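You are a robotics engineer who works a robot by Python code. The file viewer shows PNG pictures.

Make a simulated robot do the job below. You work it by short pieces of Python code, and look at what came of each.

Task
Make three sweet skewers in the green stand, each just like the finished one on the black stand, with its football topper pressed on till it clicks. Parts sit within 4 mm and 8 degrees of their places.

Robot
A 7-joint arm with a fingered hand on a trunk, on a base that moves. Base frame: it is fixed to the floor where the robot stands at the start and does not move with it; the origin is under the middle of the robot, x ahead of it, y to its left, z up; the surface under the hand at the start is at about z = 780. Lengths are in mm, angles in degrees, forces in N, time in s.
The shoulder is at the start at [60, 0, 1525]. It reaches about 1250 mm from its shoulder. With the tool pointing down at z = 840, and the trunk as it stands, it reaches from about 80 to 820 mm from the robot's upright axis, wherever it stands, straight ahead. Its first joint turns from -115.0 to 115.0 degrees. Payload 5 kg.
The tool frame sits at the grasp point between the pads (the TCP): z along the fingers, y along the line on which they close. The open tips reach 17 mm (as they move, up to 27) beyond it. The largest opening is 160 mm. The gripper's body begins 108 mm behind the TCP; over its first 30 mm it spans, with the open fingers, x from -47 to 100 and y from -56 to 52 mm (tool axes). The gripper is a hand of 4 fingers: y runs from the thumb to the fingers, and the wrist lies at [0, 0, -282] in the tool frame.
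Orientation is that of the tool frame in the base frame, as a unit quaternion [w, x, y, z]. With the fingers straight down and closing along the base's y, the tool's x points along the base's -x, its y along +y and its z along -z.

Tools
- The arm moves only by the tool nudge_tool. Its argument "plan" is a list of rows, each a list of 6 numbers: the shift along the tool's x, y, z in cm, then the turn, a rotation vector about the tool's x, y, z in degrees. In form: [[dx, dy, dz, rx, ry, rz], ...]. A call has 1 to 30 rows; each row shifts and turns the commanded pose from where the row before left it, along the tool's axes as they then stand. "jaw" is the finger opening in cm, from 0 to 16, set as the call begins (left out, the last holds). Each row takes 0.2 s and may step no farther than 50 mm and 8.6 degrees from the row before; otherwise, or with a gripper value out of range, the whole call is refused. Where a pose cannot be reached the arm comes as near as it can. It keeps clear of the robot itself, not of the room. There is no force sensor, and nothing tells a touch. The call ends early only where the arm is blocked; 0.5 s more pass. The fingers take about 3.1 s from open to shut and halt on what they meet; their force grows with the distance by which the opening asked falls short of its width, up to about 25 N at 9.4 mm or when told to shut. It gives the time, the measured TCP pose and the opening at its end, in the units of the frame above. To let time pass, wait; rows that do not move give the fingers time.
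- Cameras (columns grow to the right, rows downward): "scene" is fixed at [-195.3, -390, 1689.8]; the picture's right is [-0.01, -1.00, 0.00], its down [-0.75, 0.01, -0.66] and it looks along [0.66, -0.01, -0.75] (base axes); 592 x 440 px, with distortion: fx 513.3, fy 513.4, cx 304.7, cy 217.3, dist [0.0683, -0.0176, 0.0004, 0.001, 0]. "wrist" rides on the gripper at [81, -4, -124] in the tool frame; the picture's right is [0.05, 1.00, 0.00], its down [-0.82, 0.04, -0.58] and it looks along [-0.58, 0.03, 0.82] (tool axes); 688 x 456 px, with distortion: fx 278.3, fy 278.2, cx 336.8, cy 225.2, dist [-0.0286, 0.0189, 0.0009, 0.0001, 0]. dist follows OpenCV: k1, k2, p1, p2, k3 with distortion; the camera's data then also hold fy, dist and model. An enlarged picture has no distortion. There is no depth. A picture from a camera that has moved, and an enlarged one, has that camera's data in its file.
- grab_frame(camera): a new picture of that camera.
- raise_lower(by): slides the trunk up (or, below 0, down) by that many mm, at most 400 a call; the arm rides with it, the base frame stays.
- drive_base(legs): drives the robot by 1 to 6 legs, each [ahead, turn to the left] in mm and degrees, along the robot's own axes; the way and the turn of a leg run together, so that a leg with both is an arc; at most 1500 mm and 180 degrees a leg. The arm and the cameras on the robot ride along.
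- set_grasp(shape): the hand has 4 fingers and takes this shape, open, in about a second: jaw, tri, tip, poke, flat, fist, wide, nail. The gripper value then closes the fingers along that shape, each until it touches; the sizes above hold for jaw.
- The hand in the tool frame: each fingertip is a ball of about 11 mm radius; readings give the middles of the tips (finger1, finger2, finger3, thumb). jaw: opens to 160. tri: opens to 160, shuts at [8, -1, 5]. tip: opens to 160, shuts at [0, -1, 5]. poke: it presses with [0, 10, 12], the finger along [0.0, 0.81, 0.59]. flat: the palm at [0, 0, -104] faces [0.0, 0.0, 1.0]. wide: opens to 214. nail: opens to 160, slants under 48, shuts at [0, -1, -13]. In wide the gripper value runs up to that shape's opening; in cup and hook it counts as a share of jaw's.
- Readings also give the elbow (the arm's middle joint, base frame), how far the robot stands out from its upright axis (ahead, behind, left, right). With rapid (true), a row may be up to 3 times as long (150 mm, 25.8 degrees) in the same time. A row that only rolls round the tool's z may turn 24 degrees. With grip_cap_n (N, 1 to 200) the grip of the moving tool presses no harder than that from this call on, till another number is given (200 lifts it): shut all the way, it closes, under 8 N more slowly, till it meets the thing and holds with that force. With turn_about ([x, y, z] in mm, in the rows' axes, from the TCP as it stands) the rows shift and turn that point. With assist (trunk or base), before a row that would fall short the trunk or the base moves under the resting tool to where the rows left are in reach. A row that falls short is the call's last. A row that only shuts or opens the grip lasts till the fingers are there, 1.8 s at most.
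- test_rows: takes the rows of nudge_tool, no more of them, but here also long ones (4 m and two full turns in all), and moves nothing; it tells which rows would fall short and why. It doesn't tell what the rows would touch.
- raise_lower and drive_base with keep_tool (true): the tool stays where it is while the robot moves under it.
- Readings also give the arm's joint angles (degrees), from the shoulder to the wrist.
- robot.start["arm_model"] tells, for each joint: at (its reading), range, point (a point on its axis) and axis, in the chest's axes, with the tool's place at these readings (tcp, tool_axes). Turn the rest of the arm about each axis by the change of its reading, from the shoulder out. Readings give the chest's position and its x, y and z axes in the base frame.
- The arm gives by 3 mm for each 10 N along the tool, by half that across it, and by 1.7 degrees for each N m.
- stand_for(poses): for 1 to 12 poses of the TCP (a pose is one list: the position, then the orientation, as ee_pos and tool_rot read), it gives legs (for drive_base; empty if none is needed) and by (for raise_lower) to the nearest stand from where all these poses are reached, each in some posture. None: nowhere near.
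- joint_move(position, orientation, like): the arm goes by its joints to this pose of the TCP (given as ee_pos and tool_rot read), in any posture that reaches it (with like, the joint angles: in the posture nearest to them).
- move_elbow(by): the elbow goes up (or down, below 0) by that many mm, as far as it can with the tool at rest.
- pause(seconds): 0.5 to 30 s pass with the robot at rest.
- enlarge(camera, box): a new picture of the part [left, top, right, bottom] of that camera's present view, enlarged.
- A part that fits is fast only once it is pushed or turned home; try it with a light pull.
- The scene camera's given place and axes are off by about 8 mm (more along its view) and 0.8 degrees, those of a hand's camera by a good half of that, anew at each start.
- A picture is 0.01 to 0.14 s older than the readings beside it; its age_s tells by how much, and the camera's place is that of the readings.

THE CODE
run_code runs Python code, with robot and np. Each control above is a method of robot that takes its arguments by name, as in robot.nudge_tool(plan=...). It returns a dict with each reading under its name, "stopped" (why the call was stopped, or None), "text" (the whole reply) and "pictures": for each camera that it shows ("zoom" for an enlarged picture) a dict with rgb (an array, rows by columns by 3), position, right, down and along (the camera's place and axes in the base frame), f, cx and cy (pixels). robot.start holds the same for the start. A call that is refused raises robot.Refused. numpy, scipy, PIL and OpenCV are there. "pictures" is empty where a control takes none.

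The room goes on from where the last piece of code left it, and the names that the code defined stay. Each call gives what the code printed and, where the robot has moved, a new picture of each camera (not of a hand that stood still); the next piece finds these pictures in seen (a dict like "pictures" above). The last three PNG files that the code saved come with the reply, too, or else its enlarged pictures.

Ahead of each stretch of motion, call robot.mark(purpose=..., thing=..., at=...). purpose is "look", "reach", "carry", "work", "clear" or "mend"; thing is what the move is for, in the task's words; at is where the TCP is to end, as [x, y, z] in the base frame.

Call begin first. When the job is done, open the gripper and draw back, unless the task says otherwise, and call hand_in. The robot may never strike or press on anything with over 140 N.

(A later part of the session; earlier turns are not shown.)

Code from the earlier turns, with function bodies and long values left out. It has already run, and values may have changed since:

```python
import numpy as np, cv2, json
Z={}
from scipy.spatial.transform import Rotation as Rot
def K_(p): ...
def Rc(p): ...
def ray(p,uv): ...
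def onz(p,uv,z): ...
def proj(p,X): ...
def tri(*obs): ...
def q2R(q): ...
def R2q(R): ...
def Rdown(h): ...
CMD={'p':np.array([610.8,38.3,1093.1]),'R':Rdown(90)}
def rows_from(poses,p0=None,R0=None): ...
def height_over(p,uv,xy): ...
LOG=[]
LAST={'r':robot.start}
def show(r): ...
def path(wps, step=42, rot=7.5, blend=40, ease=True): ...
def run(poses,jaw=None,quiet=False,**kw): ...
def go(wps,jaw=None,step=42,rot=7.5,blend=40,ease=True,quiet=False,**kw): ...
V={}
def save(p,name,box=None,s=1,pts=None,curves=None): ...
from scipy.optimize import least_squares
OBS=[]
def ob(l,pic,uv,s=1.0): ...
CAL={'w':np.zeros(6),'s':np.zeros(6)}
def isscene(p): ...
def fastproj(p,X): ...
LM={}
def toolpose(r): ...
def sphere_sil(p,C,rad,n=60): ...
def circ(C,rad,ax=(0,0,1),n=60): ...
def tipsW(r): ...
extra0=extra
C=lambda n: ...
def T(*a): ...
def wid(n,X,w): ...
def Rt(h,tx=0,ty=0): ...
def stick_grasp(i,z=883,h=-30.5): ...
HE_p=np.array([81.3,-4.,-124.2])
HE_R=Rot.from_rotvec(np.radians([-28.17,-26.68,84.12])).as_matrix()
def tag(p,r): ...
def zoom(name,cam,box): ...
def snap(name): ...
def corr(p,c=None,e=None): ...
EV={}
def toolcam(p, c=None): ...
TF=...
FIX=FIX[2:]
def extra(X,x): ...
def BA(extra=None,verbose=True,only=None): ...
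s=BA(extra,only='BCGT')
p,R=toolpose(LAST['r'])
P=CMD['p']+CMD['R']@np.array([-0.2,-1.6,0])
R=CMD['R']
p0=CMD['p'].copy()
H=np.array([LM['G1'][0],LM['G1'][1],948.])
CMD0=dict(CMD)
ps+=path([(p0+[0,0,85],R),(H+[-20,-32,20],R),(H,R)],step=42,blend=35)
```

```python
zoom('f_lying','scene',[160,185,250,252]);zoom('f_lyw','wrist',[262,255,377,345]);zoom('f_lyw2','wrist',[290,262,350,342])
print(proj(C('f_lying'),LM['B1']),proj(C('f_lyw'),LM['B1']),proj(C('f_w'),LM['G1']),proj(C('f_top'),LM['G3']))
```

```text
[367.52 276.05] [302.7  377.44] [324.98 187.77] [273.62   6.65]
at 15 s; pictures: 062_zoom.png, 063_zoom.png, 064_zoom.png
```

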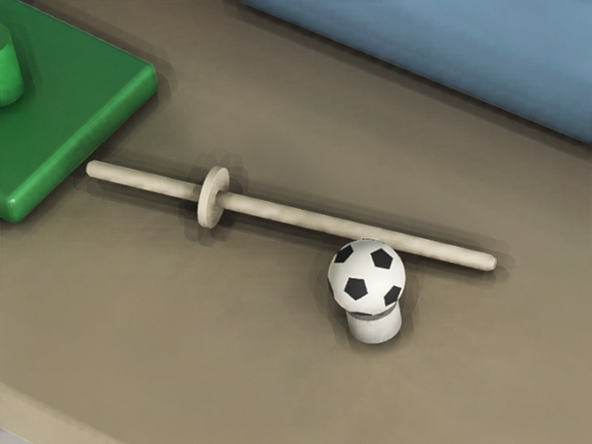

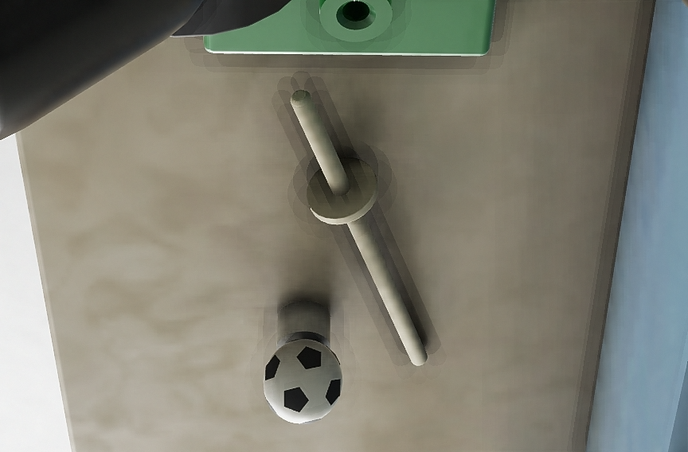

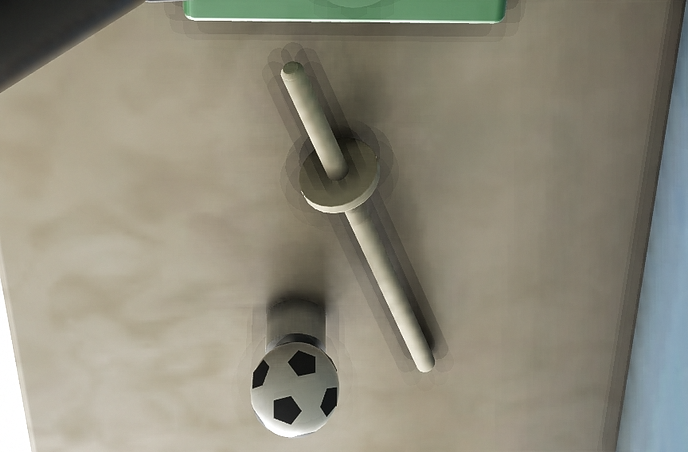

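```python
ob('G1','f_w',(326.5,190),0.7);ob('G3','f_top',(275.5,7),1.5);ob('B1','f_lyw2',(295,390),1.5);ob('B1','f_lying',(367,276.5),1)
for l,uv in dict(G1=(294,310),G2=(407,365),G3=(526,422)).items(): ob(l,'f_scene',uv,1)
ob('Lb','f_lying',(87.5,168),1);ob('Lb','f_lyw2',(291,66),1.5)
ob('Lt','f_lying',(494,263),1);ob('Lt','f_lyw2',(427,369),2)
ob('Lc','f_lying',(213.5,196.5),1);ob('Lc','f_lyw2',(339.5,175),1.5)
s=BA(extra,only='BCGTL')
print(np.linalg.norm(LM['Lt']-LM['Lb']),np.linalg.norm(LM['Lc']-LM['Lb']),np.linalg.norm(LM['Lt']-LM['Lc']))
d=LM['Lt']-LM['Lb'];d/=np.linalg.norm(d);print(d,np.degrees(np.arctan2(d[1],d[0])))
U=np.array([np.cos(np.radians(-31.8)),np.sin(np.radians(-31.8)),0]);Vv=np.array([-U[1],U[0],0])
for k in ['G1','G2','G3','Lb','Lc','Lt','B1','B2','B3','T1']: print(k,LM[k]@U,LM[k]@Vv)
for uv in [(470,62),(380,300),(364,376)]: X=onz(C(V['f']),uv,866); print('rim',X@U,X@Vv)
print(wid('d_top',LM['T1']-[0,0,4],55))
```

```text
cost 26.892609333512326 n 109
w [ 0.76  2.87 -3.39 -0.05 -0.02 -0.11] [0.5  0.65 0.99 0.08 0.08 0.07]
s [-3.6   3.35  6.25 -0.01  0.53 -0.16] [2.17 2.57 2.14 0.14 0.11 0.07]
E [[-0.03  0.04 -0.    0.04 -0.01 -0.02]
 [ 0.05 -0.07  0.03 -0.02 -0.   -0.  ]
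 [ 0.12 -0.13  0.23  0.01 -0.02 -0.01]
 [-0.29  0.11 -0.04 -0.02  0.07 -0.01]
 [ 0.17 -0.02 -0.05 -0.03 -0.01  0.04]
 [ 0.    0.08 -0.09  0.03 -0.01 -0.  ]]
B1 [ 560.79 -207.62  804.37] [0.39 0.37 1.18]
B2 [ 409.01 -376.13  804.37] [0.45 0.43 1.18]
B3 [ 592.27 -617.59  804.37] [0.73 0.93 1.18]
C1 [ 496.49 -387.09  840.7 ] [0.43 0.49 1.23]
C2 [ 476.16 -421.74  840.68] [0.48 0.57 1.23]
C3 [ 456.13 -456.25  840.75] [0.58 0.65 1.24]
G1 [739.52  63.01 818.39] [0.44 0.44 1.14]
G2 [700.07  -0.56 818.4 ] [0.39 0.38 1.15]
G3 [660.62 -64.14 818.38] [0.42 0.38 1.14]
Lb [ 621.19 -102.22  794.01] [0.5  0.46 1.19]
Lc [ 609.8  -147.36  790.94] [0.5  0.46 1.2 ]
Lt [ 584.3  -247.05  783.63] [0.62 0.49 1.31]
T1 [ 496.3  -387.6   943.54] [0.46 0.52 1.06]
T2 [ 476.25 -421.76  943.59] [0.48 0.57 1.07]
T3 [ 456.33 -456.25  943.52] [0.55 0.6  1.08]
  big C1 [428. 405.] [2.24 2.39]
  big pink3 [262. 276.] [0.06 2.59]
149.8121001214344 46.65935114284702 103.15332998534669
[-0.25 -0.97 -0.07] -104.29106645505358
G1 595.3032500852133 443.2470396731024
G2 595.2806398638922 368.4258414909434
G3 595.2565873729275 293.60457128489105
Lb 581.8124822512474 240.46439128240735
Lc 595.916638377475 196.09388601864478
Lt 626.7757245597454 97.93669832687995
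B1 586.02246656457 119.05738199911428
B2 545.8171089216529 -104.13771224517981
B3 828.8072154302567 -212.78152450873728
T1 626.0486043485556 -67.89283700132279
rim 684.9378820844311 514.497062397736
rim 663.1891467591018 270.74021077007643
rim 668.0487389718875 91.66297649523219
5.761476058102138
at 15 s; pictures: none, as the robot has not moved
```

```python
dL=(LM['Lt']-LM['Lb']);dL/=np.linalg.norm(dL)
hL=np.degrees(np.arctan2(dL[1],dL[0]))-90
print(hL,Rdown(hL))
PL=LM['Lc']+28*dL
def Rhor(az,pitch=0):
    a=np.radians(az);z=np.array([np.cos(a),np.sin(a),0]);x=np.array([0,0,1.]);return np.array([x,np.cross(z,x),z]).T@Rot.from_rotvec([0,np.radians(pitch),0]).as_matrix()
seq=[([680,-60,945],Rdown(-112)),([PL[0],PL[1],880],Rdown(hL)),([PL[0],PL[1],785],Rdown(hL)),([PL[0],PL[1],900],Rdown(hL))]
print(robot.test_rows(plan=rows_from(seq))['text'])
for az in [-32,-20,-50,-70]:
    print(az,robot.test_rows(plan=rows_from(seq+[([739,63,930],Rhor(az)),([739,63,865],Rhor(az))]))['text'])
```

```text
-194.29106645505357 [[-0.25 -0.97  0.  ]
 [-0.97  0.25  0.  ]
 [-0.    0.   -1.  ]]
every row is in reach
fingertips at the last pose, as now bent (base frame): [[503.0, -181.0, 896.0], [595.0, -173.0, 897.0], [518.0, -122.0, 896.0], [612.0, -177.0, 899.0]]
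-32 every row is in reach
fingertips at the last pose, as now bent (base frame): [[692.0, -20.0, 896.0], [738.0, 55.0, 866.0], [692.0, -20.0, 836.0], [745.0, 70.0, 866.0]]
-20 every row is in reach
fingertips at the last pose, as now bent (base frame): [[711.0, -27.0, 896.0], [739.0, 55.0, 866.0], [711.0, -27.0, 836.0], [743.0, 71.0, 866.0]]
-50 every row is in reach
fingertips at the last pose, as now bent (base frame): [[669.0, -2.0, 896.0], [735.0, 55.0, 866.0], [669.0, -2.0, 836.0], [747.0, 68.0, 866.0]]
-70 would fall short: row 5, 6 (row 5: the arm would meet the robot's body; short by 126.0 mm and 44.0 degrees; another posture of the arm reaches the last pose; with assist the robot looks for a place from which the rows are in reach)
fingertips at the last pose, as now bent (base frame): [[651.0, 26.0, 896.0], [733.0, 57.0, 866.0], [651.0, 26.0, 836.0], [748.0, 64.0, 866.0]]
at 15 s; pictures: scene, wrist
```

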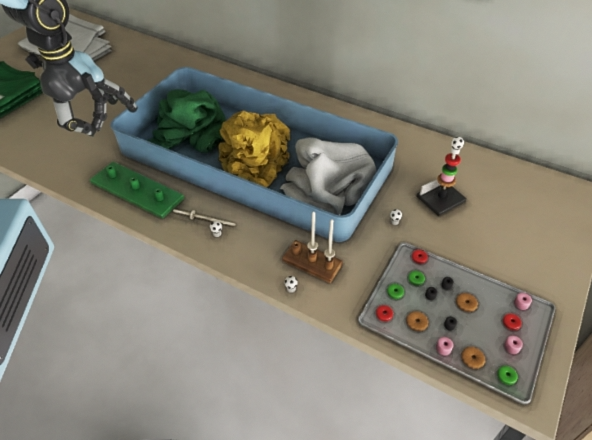

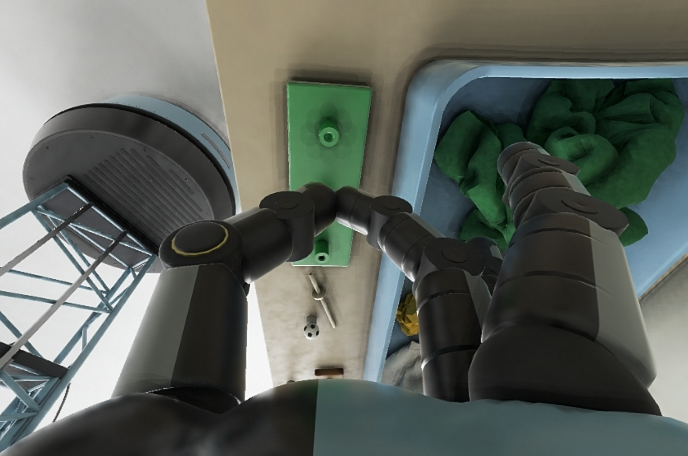

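```python
robot.mark(purpose='mend',thing='fallen stick',at=[float(PL[0]),float(PL[1]),790])
r=robot.set_grasp(shape='nail');LAST['r']=r;show(r)
r=go([([665,-70,945],Rdown(-120)),([PL[0],PL[1],880],Rdown(hL))],jaw=16)
snap('g');zoom('g_w','wrist',[220,100,460,290]);zoom('g_s','scene',[130,130,270,250]);
```

```text
t 16.2 pos [738.6  64.7 947.6] err [-1.08  1.12 -0.4 ] roterr [ 0.11 -0.01 -0.01] w 159.7 stop None
   tips [[30.5, 122.5, -11.7], [-0.7, 85.1, 7.9], [-29.6, 120.9, -11.5], [0.2, -85.8, 7.0]] j [-28.6, 63.5, -29.8, 98.9, 54.9, 29.5, -5.1] chest z 1409.9
t 21.5 pos [ 599.5 -176.5  881.3] err [-3.4  -2.07  1.3 ] roterr [ 0.09  0.07 -0.25] w 15.7 stop None
   tips [[30.2, 124.7, -15.1], [0.2, 18.6, -11.4], [-29.6, 122.6, -11.9], [0.5, -21.4, -14.3]] j [-16.4, 73.5, -41.0, 110.5, 88.9, 39.0, 108.4] chest z 1409.4
at 21 s; pictures: scene, wrist, 074_zoom.png, 075_zoom.png
```

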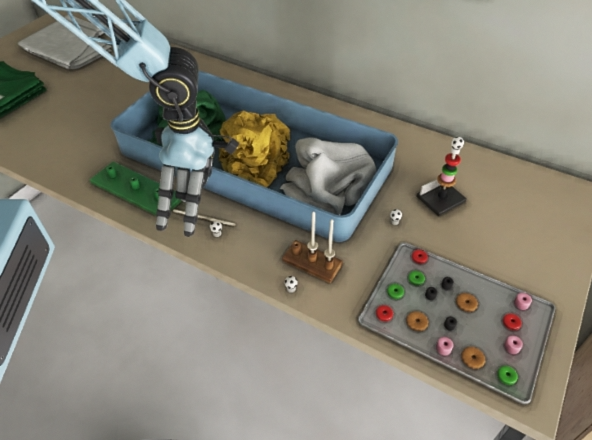

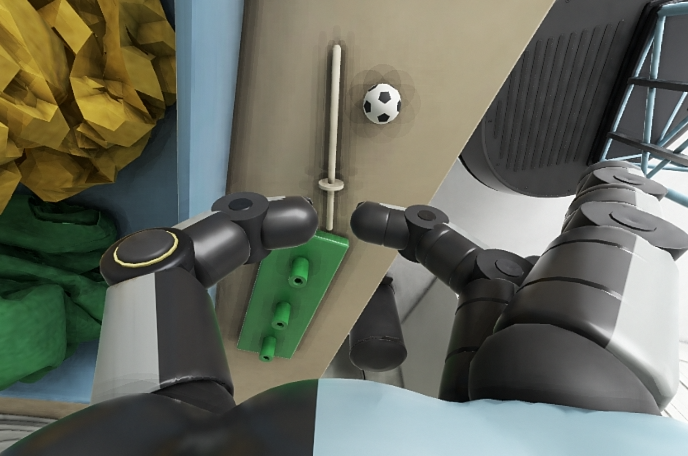

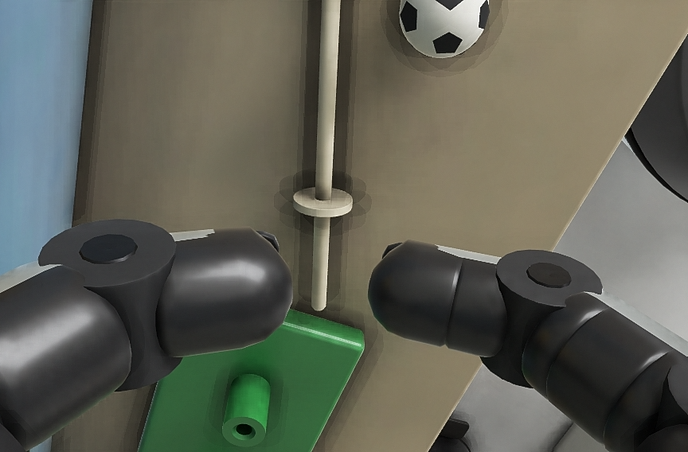

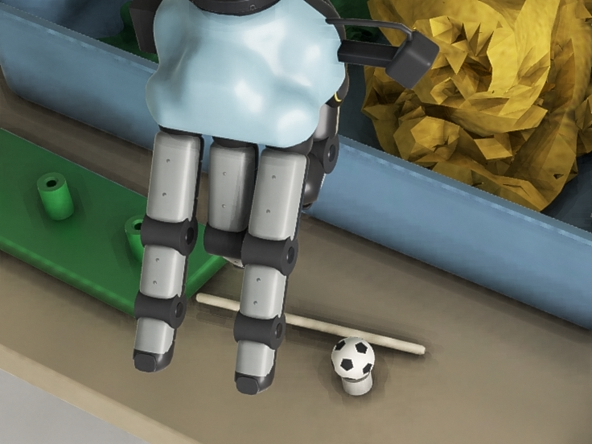

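```python
tc=toolcam(V['g'])
def onplane(p,uv,n,d):
    o,v=ray(p,uv);n=np.array(n,float);return o+v*(d-o@n)/(v@n)
for uv in [(101,265),(146,247),(105,290),(93,398),(240,204),(428,215),(505,268)]:
    print(uv,onplane(tc,uv,[1,0,0],14),onplane(tc,uv,[1,0,0],8))
cp=C(V['g'])
for uv in [(189,20),(189,200),(178,100)]: X=onz(cp,uv,866);print('rim',X@U,X@Vv)
for uv in [(242,10),(227,180)]: X=onz(cp,uv,782);print('foot',X@U,X@Vv)
for uv in [(465,62),(410,100),(380,300),(364,376)]: X=onz(C(V['f']),uv,866); print('rim',X@U,X@Vv)
zoom('g_w2','wrist',[270,30,430,170]);zoom('g_w3','wrist',[235,240,365,370])
for k,n in [('Lc','g_w'),('Lb','g_w'),('G3','g_w'),('Lt','g_w2'),('B1','g_w2'),('G2','g_w3'),('G1','g_w3'),('G3','g_w3')]: print(k,n,proj(C(n),LM[k]))
```

```text
(101, 265) [ 14.   -77.43 -62.28] [  8.   -84.08 -56.33]
(146, 247) [ 14.   -68.25 -52.5 ] [  8.   -74.07 -45.67]
(105, 290) [ 14.   -69.22 -72.58] [  8.   -75.13 -67.56]
(93, 398) [  14.    -51.98 -101.72] [  8.   -56.35 -99.31]
(240, 204) [ 14.   -43.66 -20.59] [  8.   -47.28 -10.91]
(428, 215) [ 14.    41.81 -22.87] [  8.    45.84 -13.39]
(505, 268) [ 14.    61.06 -56.18] [  8.    66.82 -49.69]
rim 689.0188996108024 107.71050163282574
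rim 683.8141155362588 198.50070074473177
rim 692.2127097593216 142.09491740993565
foot 691.5844802727114 100.91491298669897
foot 684.1726548912889 228.57639660998174
rim 681.4598206141908 514.2443898579124
rim 649.0598501474617 488.0020026680257
rim 663.1891467591018 270.74021077007643
rim 668.0487389718875 91.66297649523219
Lc g_w [322.3  202.42]
Lb g_w [318.25 308.67]
G3 g_w [244.15 430.6 ]
Lt g_w2 [301.34  51.36]
B1 g_w2 [443.4  242.21]
G2 g_w3 [275.32 291.78]
G1 g_w3 [227.58 407.15]
G3 g_w3 [337.26 142.04]
at 21 s; pictures: 077_zoom.png, 078_zoom.png
```

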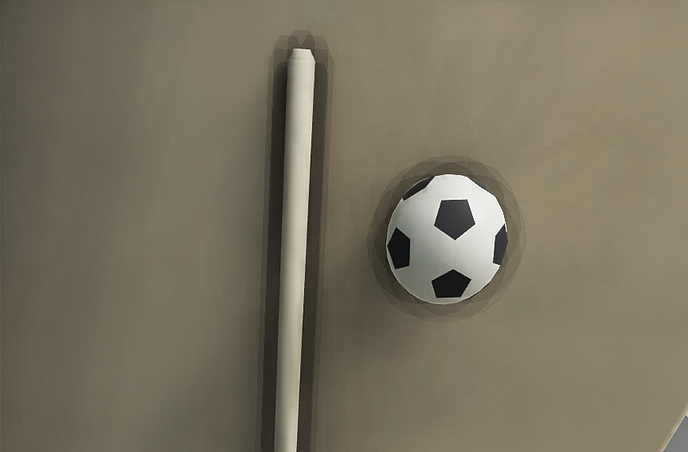

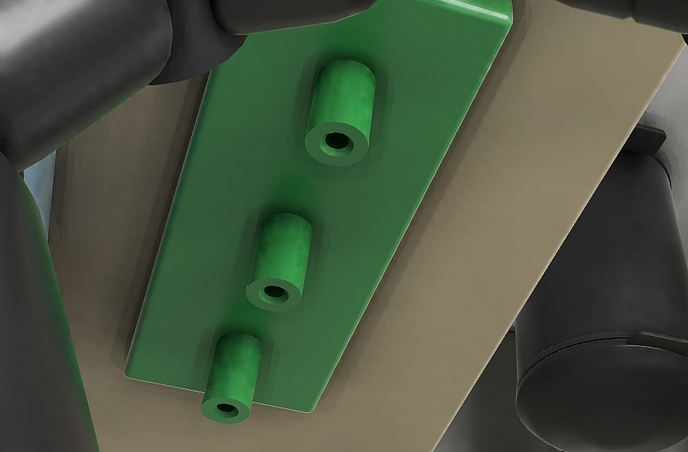

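```python
ob('G3','g_w3',(337,143),0.8);ob('G2','g_w3',(274,292.5),0.8);ob('G1','g_w3',(226,408),0.8);ob('B1','g_w2',(447,239),1.5);ob('Lt','g_w2',(302.5,49),1.5);ob('Lc','g_w',(323.5,202),1.2);ob('Lb','g_w',(319,309),1.5)
s=BA(extra,only='BGL')
zoom('g_bin','wrist',[120,10,300,215]);zoom('g_bin2','scene',[190,150,290,225]);zoom('g_th','wrist',[70,170,330,342]);
```

```text
cost 30.284446043164408 n 116
w [ 0.68  3.04 -2.96 -0.02 -0.02 -0.12] [0.41 0.61 0.89 0.07 0.07 0.07]
s [-3.17  3.88  6.56  0.01  0.52 -0.14] [2.1  2.52 2.09 0.13 0.11 0.07]
E [[-0.06  0.05  0.08  0.05 -0.01 -0.03]
 [-0.04 -0.11  0.09 -0.03  0.01 -0.02]
 [ 0.12 -0.1   0.24  0.01 -0.02 -0.01]
 [-0.28  0.1  -0.03 -0.02  0.07 -0.01]
 [ 0.19 -0.01 -0.04 -0.03 -0.01  0.04]
 [ 0.08  0.11 -0.26 -0.01 -0.    0.06]
 [ 0.03 -0.01  0.01  0.01 -0.   -0.02]]
B1 [ 560.64 -207.79  804.25] [0.28 0.26 1.1 ]
B2 [ 408.93 -376.22  804.25] [0.37 0.34 1.1 ]
B3 [ 592.07 -617.56  804.25] [0.65 0.82 1.11]
G1 [739.44  62.75 818.47] [0.36 0.36 1.07]
G2 [700.    -0.75 818.48] [0.29 0.3  1.07]
G3 [660.56 -64.25 818.46] [0.28 0.3  1.07]
Lb [ 621.08 -102.31  794.03] [0.39 0.37 1.12]
Lc [ 609.63 -147.46  790.92] [0.37 0.35 1.13]
Lt [ 584.26 -247.13  783.5 ] [0.39 0.32 1.21]
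  big C1 [428. 405.] [2.03 2.39]
  big pink3 [262. 276.] [0.12 2.61]
at 21 s; pictures: 079_zoom.png, 080_zoom.png, 081_zoom.png
```

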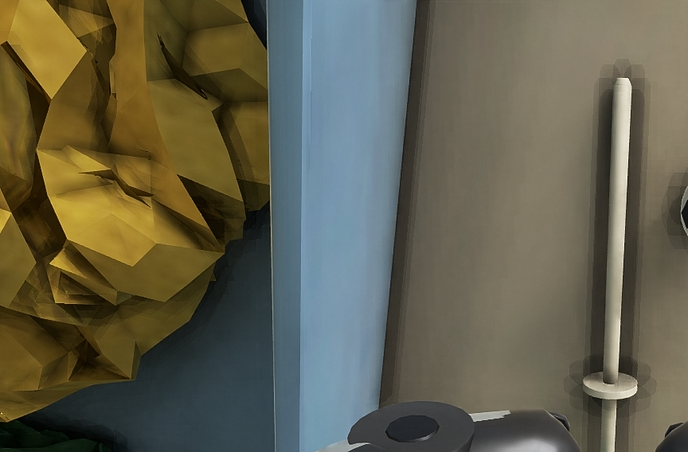

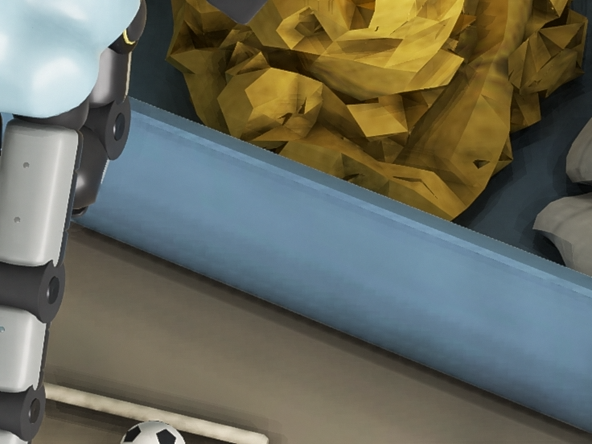

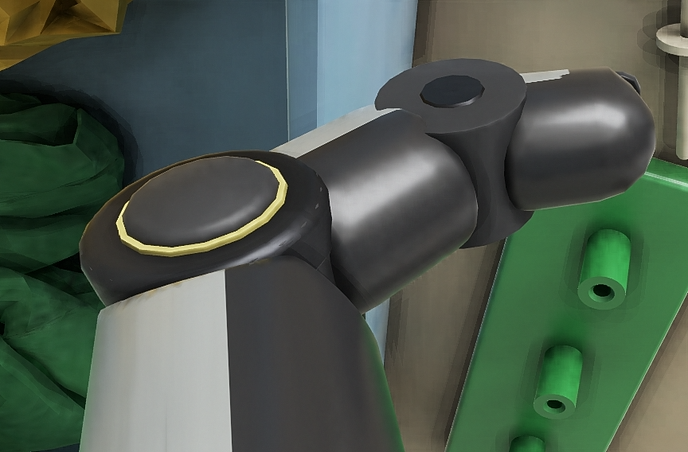

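```python
def lineplane(p,a,b):
    o,v1=ray(p,a);_,v2=ray(p,b);n=np.cross(v1,v2);n/=np.linalg.norm(n);return n,n@o
n,d=lineplane(C('g_bin'),(268,5),(275,440))
for uv in [(135,96),(300,163),(560,265)]: X=onplane(C('g_bin2'),uv,n,d);print('inner',X@U,X@Vv,X[2])
n,d=lineplane(C('g_bin'),(303,5),(300,440))
for uv in [(140,112),(300,177),(560,280)]: X=onplane(C('g_bin2'),uv,n,d);print('outer',X@U,X@Vv,X[2])
for uv in [(100,234),(300,314),(560,420)]: X=onz(C('g_bin2'),uv,782);print('foot',X@U,X@Vv,X[2])
X,e=T('g_th',(452,90),'g_bin2',(119,126));p,R=toolpose(LAST['r']);print('thumb distal joint cap',R.T@(X-p),e)
tc=toolcam(Z['g_th'])
for x in (13,16,19): print(x,[onplane(tc,uv,[1,0,0],x) for uv in [(201,205),(80,250),(100,310),(82,450)]])
```

```text
inner 687.5145546645249 195.2457631696926 871.4438411537865
inner 692.0774701010569 119.86474901686769 869.215697592666
inner 697.0661431936808 5.045375023551375 870.1241995226511
outer 681.7478198790942 188.47120284421567 870.8128633133017
outer 686.4401936961292 115.9187250643875 868.4205423955998
outer 692.6075539023872 2.289312918901819 867.5372232008309
foot 684.4383420644302 225.07981676615753 782.0
foot 690.3080431592658 127.63016164889208 782.0
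foot 696.6583014303621 6.9466759922397525 782.0
thumb distal joint cap [ 12.01 -44.26 -18.64] [0.6, 0.6]
13 [array([ 13.  , -68.87, -51.93]), array([ 13.  , -78.61, -61.36]), array([ 13.  , -69.82, -70.88]), array([ 13.  , -60.01, -88.18])]
16 [array([ 16.  , -65.96, -55.33]), array([ 16.  , -75.27, -64.34]), array([ 16.  , -66.86, -73.43]), array([ 16.  , -57.49, -89.96])]
19 [array([ 19.  , -63.05, -58.72]), array([ 19.  , -71.92, -67.31]), array([ 19.  , -63.91, -75.98]), array([ 19.  , -54.97, -91.75])]
at 21 s; pictures: none, as the robot has not moved
```

```python
def sync(w=1.0):
    p,R=toolpose(LAST['r']); CMD['p']=CMD['p']+w*(p-CMD['p']); CMD['R']=Rot.from_rotvec(w*Rot.from_matrix(R@CMD['R'].T).as_rotvec()).as_matrix()@CMD['R']
sync()
dL=(LM['Lt']-LM['Lb']);dL/=np.linalg.norm(dL);hL=np.degrees(np.arctan2(dL[1],dL[0]))-90
R=Rdown(hL);P=LM['Lc']+22*dL+R[:,1]*2.0;P[2]=781.5
robot.mark(purpose='mend',thing='fallen stick',at=P.tolist())
r=go([(P+[0,0,60],R),(P,R)],step=20)
snap('h');zoom('h_w','wrist',[250,130,420,280]);
```

```text
t 23.2 pos [ 604.7 -166.3  780.1] err [ 2.41  1.94 -1.4 ] roterr [0.   0.   0.04] w 15.7 stop None
   tips [[30.2, 124.7, -15.1], [-0.5, 18.8, -10.5], [-29.6, 122.6, -11.9], [0.5, -21.4, -14.3]] j [-14.3, 83.1, -36.1, 102.6, 95.5, 36.1, 106.8] chest z 1411.7
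at 23 s; pictures: scene, wrist, 084_zoom.png
```

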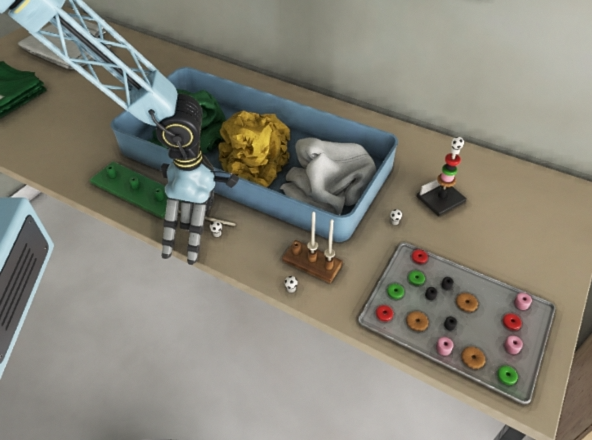

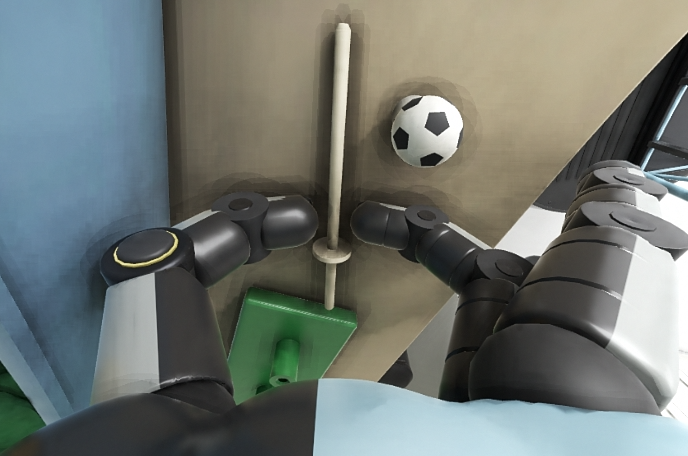

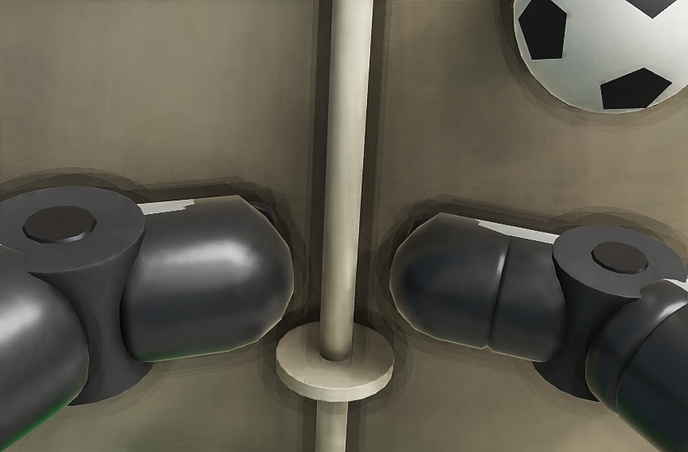

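```python
CMD['p']=CMD['p']+np.array([2.9,2.0,-1.35])
def grip(jaw,cap=None,quiet=False):
    kw={} if cap is None else {'grip_cap_n':cap}
    r=robot.nudge_tool(plan=[[0,0,0,0,0,0]],jaw=jaw/10,**kw);LAST['r']=r;LOG.append((r,CMD['p'].copy(),CMD['R'].copy()))
    if not quiet: show(r)
    return r
r=grip(0,4)
zoom('i_w','wrist',[250,130,420,280]);
```

```text
t 24.7 pos [ 603.3 -166.6  782. ] err [-1.89 -0.36  1.85] roterr [0.   0.   0.04] w 0.1 stop None
   tips [[30.1, 115.4, -6.8], [0.0, 10.0, -11.0], [-30.3, 110.1, -3.4], [-0.3, -14.0, -13.6]] j [-14.4, 83.0, -36.2, 102.7, 95.4, 36.1, 106.9] chest z 1411.7
at 25 s; pictures: scene, wrist, 087_zoom.png
```

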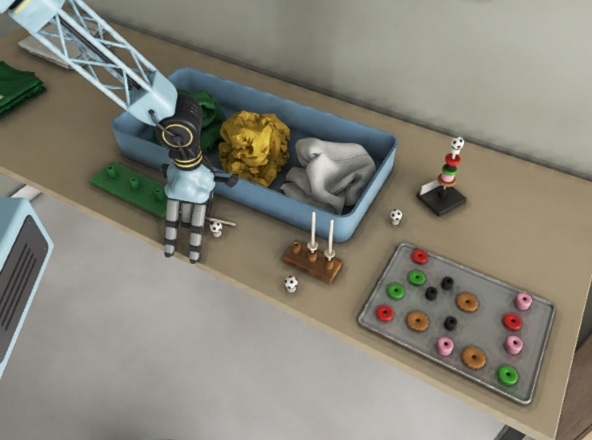

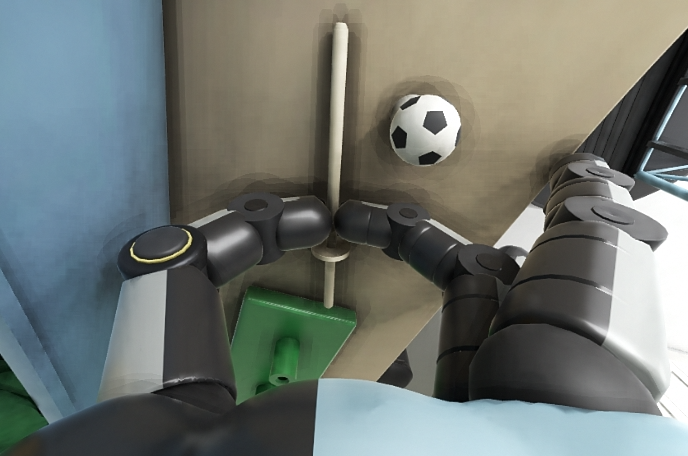

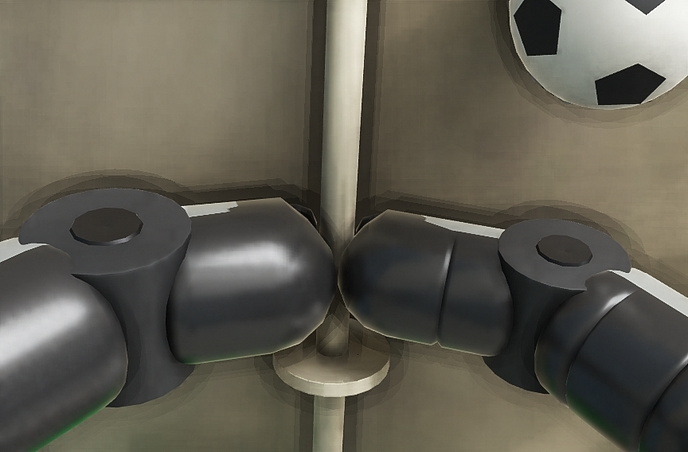

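```python
R=CMD['R'];p0=CMD['p'].copy()
r=run([(p0+[0,0,6],R),(p0+[0,0,14],R)])
snap('j');zoom('j_w','wrist',[250,130,420,280]);
```

```text
t 25.5 pos [ 604.1 -164.1  794.9] err [-1.09  2.14  0.75] roterr [0.   0.   0.04] w 0.1 stop None
   tips [[30.7, 104.8, -0.8], [0.0, 10.0, -11.0], [-29.9, 114.0, -6.3], [-0.3, -14.0, -13.6]] j [-15.0, 81.9, -36.8, 103.9, 95.0, 36.6, 107.0] chest z 1411.6
at 26 s; pictures: scene, wrist, 091_zoom.png
```

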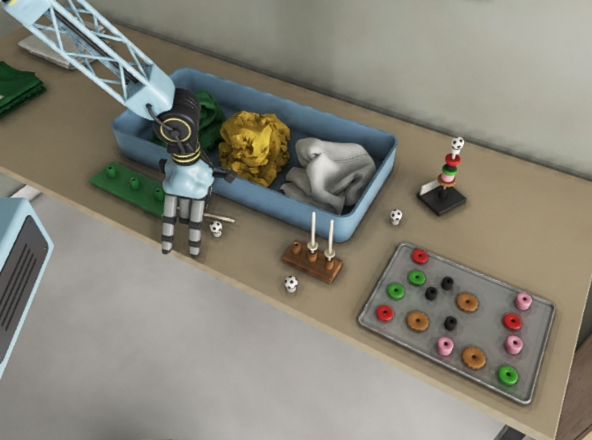

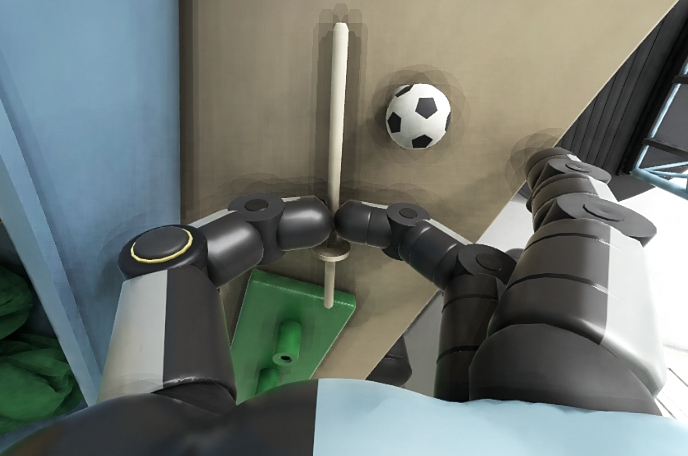

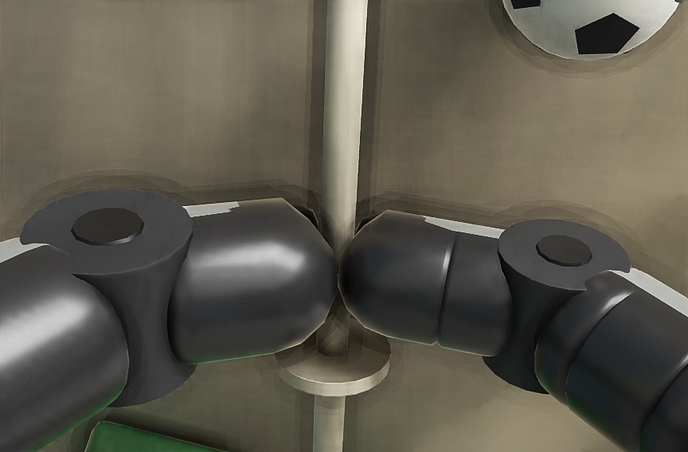

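```python
r=robot.pause(seconds=2.5);LAST['r']=r;show(r)
zoom('k_w','wrist',[250,130,420,280]);zoom('k_top','wrist',[285,0,400,76]);zoom('k_bot','wrist',[275,240,390,316]);
```

```text
t 28.0 pos [ 604.9 -165.5  794.1] err [-0.29  0.74 -0.05] roterr [ 0.07 -0.09  0.04] w 0.1 stop None
   tips [[30.7, 104.8, -0.8], [0.0, 10.0, -11.0], [-29.9, 114.0, -6.3], [-0.3, -14.0, -13.6]] j [-15.0, 81.9, -36.8, 103.8, 95.1, 36.6, 107.0] chest z 1411.6
at 28 s; pictures: scene, wrist, 094_zoom.png, 095_zoom.png, 096_zoom.png
```

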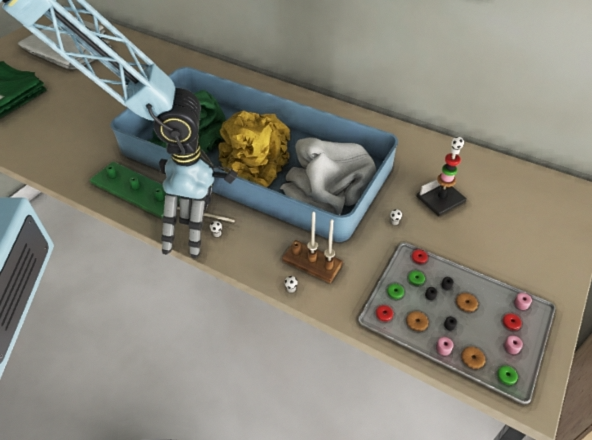

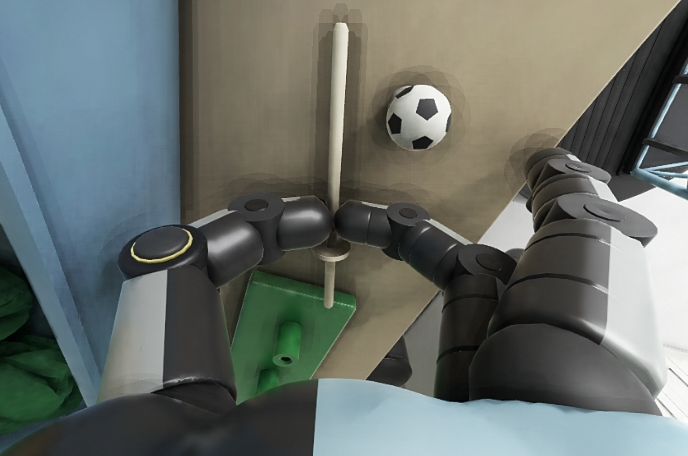

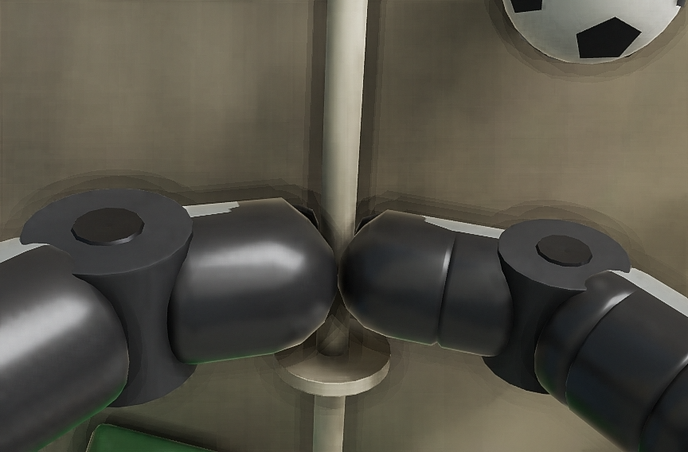

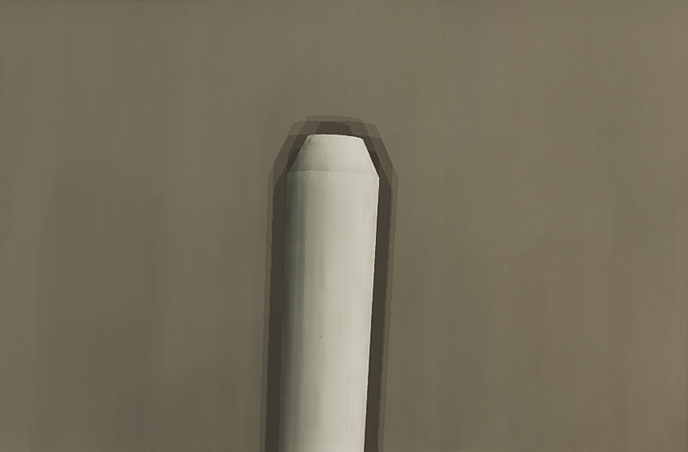

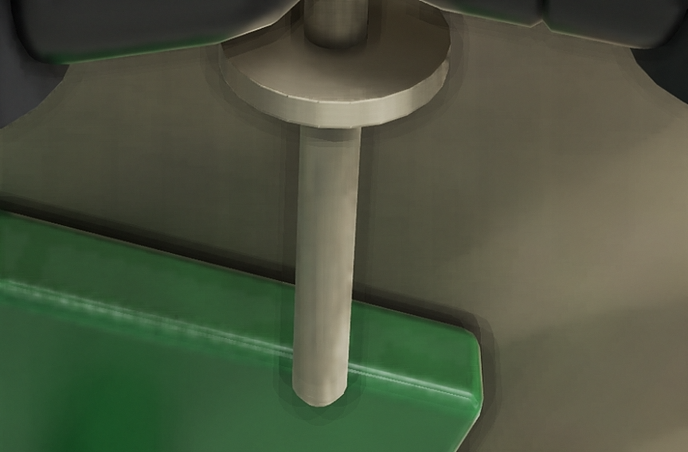

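```python
def fit_stick(obs,x0,tool=True):
    # obs: list of (camera, distance from the bottom end, uv); unknown: bottom point and direction
    def res(x):
        d=x[3:]/np.linalg.norm(x[3:]); r=[proj(c,x[:3]+s*d)-np.array(uv) for c,s,uv in obs]
        return np.r_[np.ravel(r),(np.linalg.norm(x[3:])-1)*100]
    s=least_squares(res,x0);sd=np.sqrt(np.diag(np.linalg.inv(s.jac.T@s.jac)));return s.x[:3],s.x[3:]/np.linalg.norm(s.x[3:]),s.fun,sd
p,R=toolpose(LOG[-3][0]);print('from before the grasp',R.T@(LM['Lb']-p),R.T@(LM['Lc']-p),R.T@(LM['Lt']-p))
tb=toolcam(Z['k_bot']);tt=toolcam(Z['k_top']);tw_=toolcam(Z['k_w'])
b,d,f,sd=fit_stick([(tt,150,(335,139)),(tw_,46.7,(333,365.5)),(tb,0,(319.5,395))],np.r_[-68,-1,-12,1,0,.07]);print(b,d,f,sd)
save(Z['k_bot'],'v1',curves=[proj(tb,circ(b+d*s,r_,d)) for s,r_ in [(0,1.8),(2,2.9),(45.2,11),(48.2,11)]])
save(Z['k_top'],'v2',curves=[proj(tt,circ(b+d*s,r_,d)) for s,r_ in [(150,1.8),(147.5,2.9)]])
SB,SD=b,d
def align(R,s_tool,target=(0,0,1)):
    a=R@s_tool;t=np.array(target,float);ax=np.cross(a,t);n=np.linalg.norm(ax)
    return R if n<1e-9 else Rot.from_rotvec(ax/n*np.arctan2(n,a@t)).as_matrix()@R
Rf=align(Rhor(-27),SD);Pf=LM['G1']+[0,0,22]-Rf@SB
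p0=CMD['p'].copy();R0=CMD['R']
Rm=Rot.from_rotvec(0.85*Rot.from_matrix(Rf@R0.T).as_rotvec()).as_matrix()@R0
ps=path([(p0+[-12,3,30],R0),(p0+[-25,10,115],R0),(Pf+[-25,-30,40],Rm),(Pf,Rf)],step=22,rot=6,blend=40)
print(len(ps),Pf);print(robot.test_rows(plan=rows_from(ps[:30]))['text'])
```

```text
from before the grasp [-66.05  -0.16 -13.93] [-19.47  -0.15 -10.82] [83.37 -0.05 -3.4 ]
[-67.24  -1.03 -11.29] [ 1.   -0.01  0.02] [ 0.13  0.01 -1.31 -0.06  0.54  0.02 -0.  ] [0.06 0.1  0.15 0.01 0.   0.01]
26 [747.89  56.82 907.87]
every row is in reach
fingertips at the last pose, as now bent (base frame): [[698.0, -36.0, 938.0], [732.0, 53.0, 908.0], [690.0, -42.0, 878.0], [740.0, 76.0, 909.0]]
at 28 s; pictures: scene, wrist, v1.png, v2.png
```

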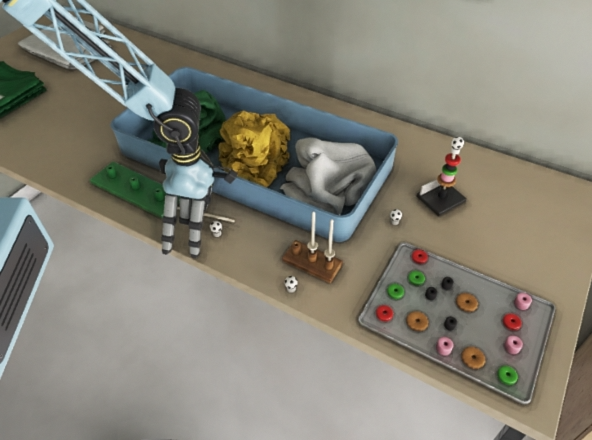

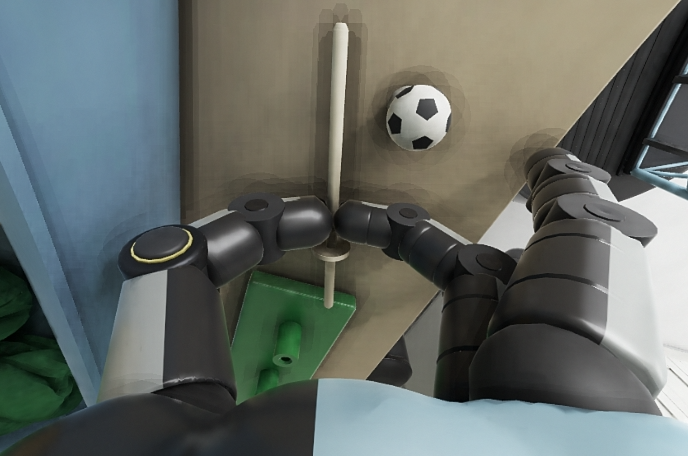

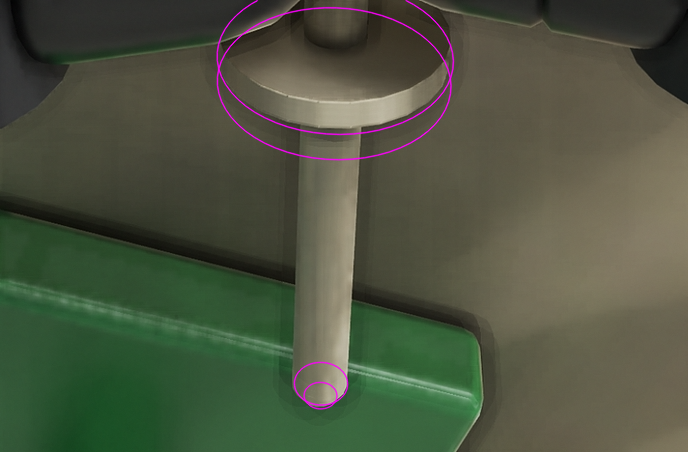

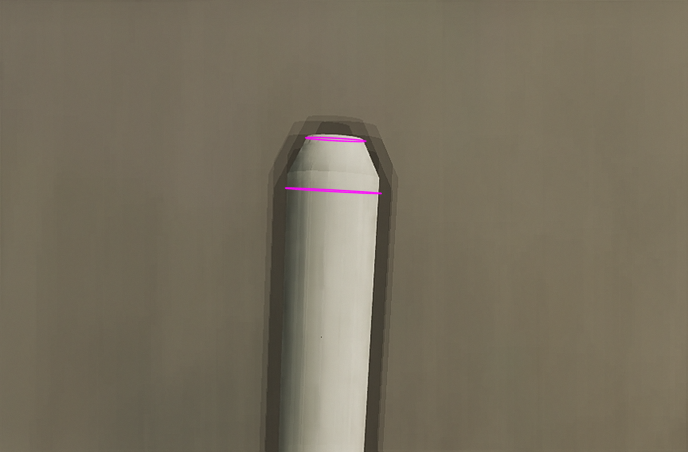

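```python
pc=proj(tb,SB+46.7*SD);print(pc)
b,d,f,sd=fit_stick([(tt,150,(335,136.5)),(tb,46.7,pc+[0,-33]),(tb,0,(319.5,394))],np.r_[-68,-1,-12,1,0,.07]);print(b,d,f,sd)
save(Z['k_bot'],'v1',curves=[proj(tb,circ(b+d*s,r_,d)) for s,r_ in [(0,1.8),(2,2.9),(45.2,11),(48.2,11)]])
save(Z['k_top'],'v2',curves=[proj(tt,circ(b+d*s,r_,d)) for s,r_ in [(150,1.8),(148,2.9)]]);
```

```text
[334.52  66.53]
[-65.92  -1.16 -12.2 ] [ 0.99 -0.    0.11] [-0.12 -0.01  0.57  0.03 -0.45 -0.02  0.  ] [0.09 0.09 0.18 0.01 0.   0.  ]
at 28 s; pictures: v1.png, v2.png
```

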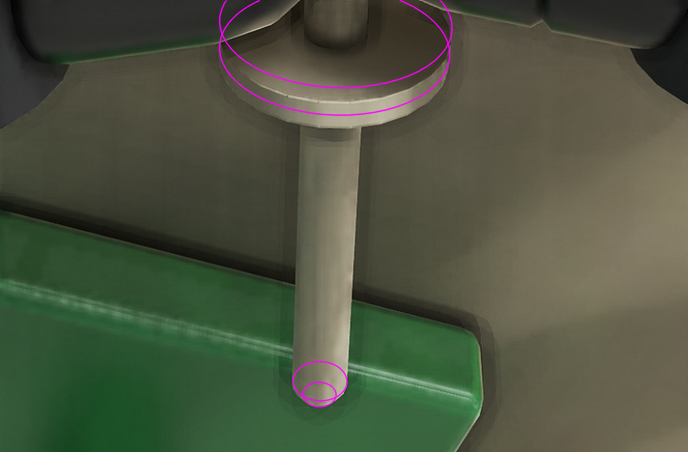

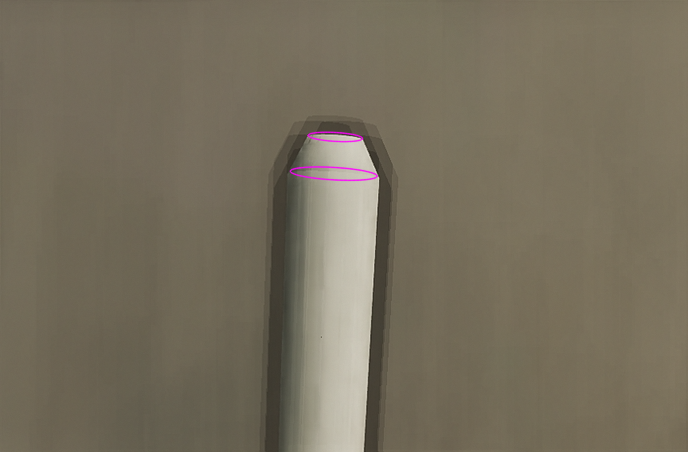

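```python
SB,SD,f,sd=fit_stick([(tt,150,(335,136.5)),(tb,46.7,pc+[0,-20]),(tb,0,(319.5,394))],np.r_[-68,-1,-12,1,0,.07]);print(SB,SD)
Rf=align(Rhor(-27),SD);Pf=LM['G1']+[0,0,18]-Rf@SB
p0=CMD['p'].copy();R0=CMD['R']
Rm=Rot.from_rotvec(0.85*Rot.from_matrix(Rf@R0.T).as_rotvec()).as_matrix()@R0
ps=path([(p0+[-5,3,30],R0),(p0+[-20,12,115],R0),(Pf+[-25,-30,40],Rm),(Pf,Rf)],step=22,rot=6,blend=40)
robot.mark(purpose='mend',thing='fallen stick',at=Pf.tolist())
print(len(ps));r=run(ps+[ps[-1]]*3)
snap('l');zoom('l_w','wrist',[275,240,390,345]);zoom('l_s','scene',[60,115,150,185]);
```

```text
[-66.58  -1.12 -11.68] [ 1.   -0.01  0.07]
26
t 35.4 pos [742.1  59.6 904.8] err [-2.74  1.25  1.08] roterr [-0.06  0.    0.4 ] w 0.1 stop None
   tips [[30.7, 104.8, -0.8], [0.5, 8.7, -12.3], [-29.9, 114.0, -6.3], [-0.3, -14.0, -13.6]] j [-36.6, 94.1, -12.4, 96.1, 63.2, -87.7, 104.9] chest z 1411.3
at 35 s; pictures: scene, wrist, 102_zoom.png, 103_zoom.png
```

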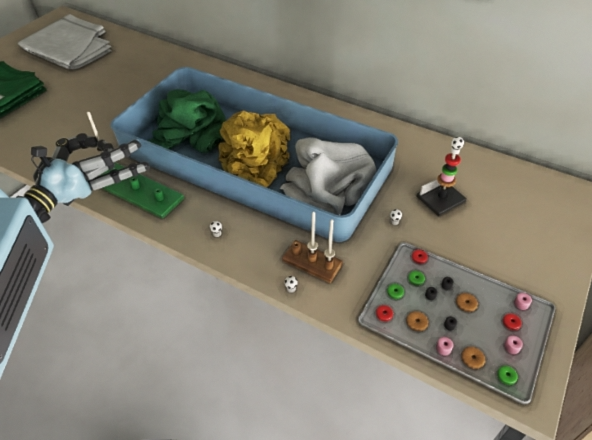

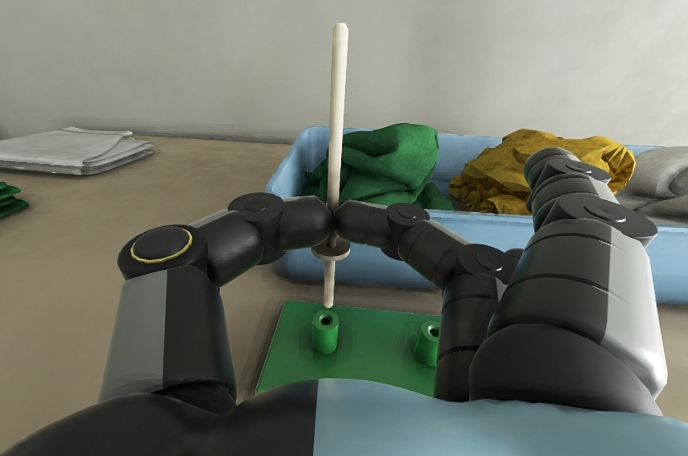

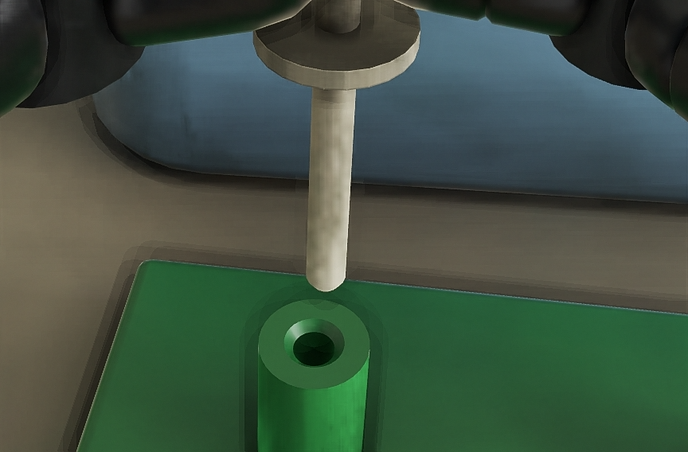

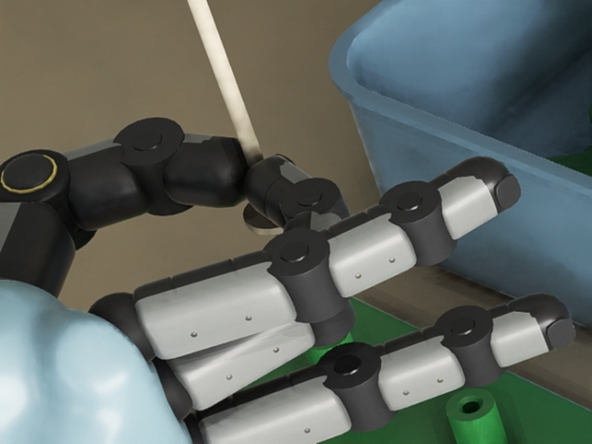

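```python
def settle(t=0.5,quiet=False):
    r=robot.pause(seconds=t);LAST['r']=r
    if not quiet: show(r)
    return r
settle()
zoom('m_top','wrist',[285,0,400,76]);zoom('m_w','wrist',[275,240,390,345]);zoom('m_w2','wrist',[300,285,450,365])
print(proj(C('m_w2'),LM['G1']),proj(C('m_w2'),LM['G2']),proj(toolcam(Z['m_w']),SB),proj(toolcam(Z['m_top']),SB+150*SD))
```

```text
t 36.0 pos [742.1  59.4 904.8] err [-2.74  1.05  1.08] roterr [-0.06  0.    0.4 ] w 0.1 stop None
   tips [[30.7, 104.8, -0.8], [0.5, 8.7, -12.3], [-29.9, 114.0, -6.3], [-0.3, -14.0, -13.6]] j [-36.6, 94.1, -12.4, 96.1, 63.2, -87.7, 104.9] chest z 1411.3
[123.73 213.63] [622.44 266.33] [326.24 284.74] [334.95 136.5 ]
at 36 s; pictures: scene, wrist, 106_zoom.png, 107_zoom.png, 108_zoom.png
```

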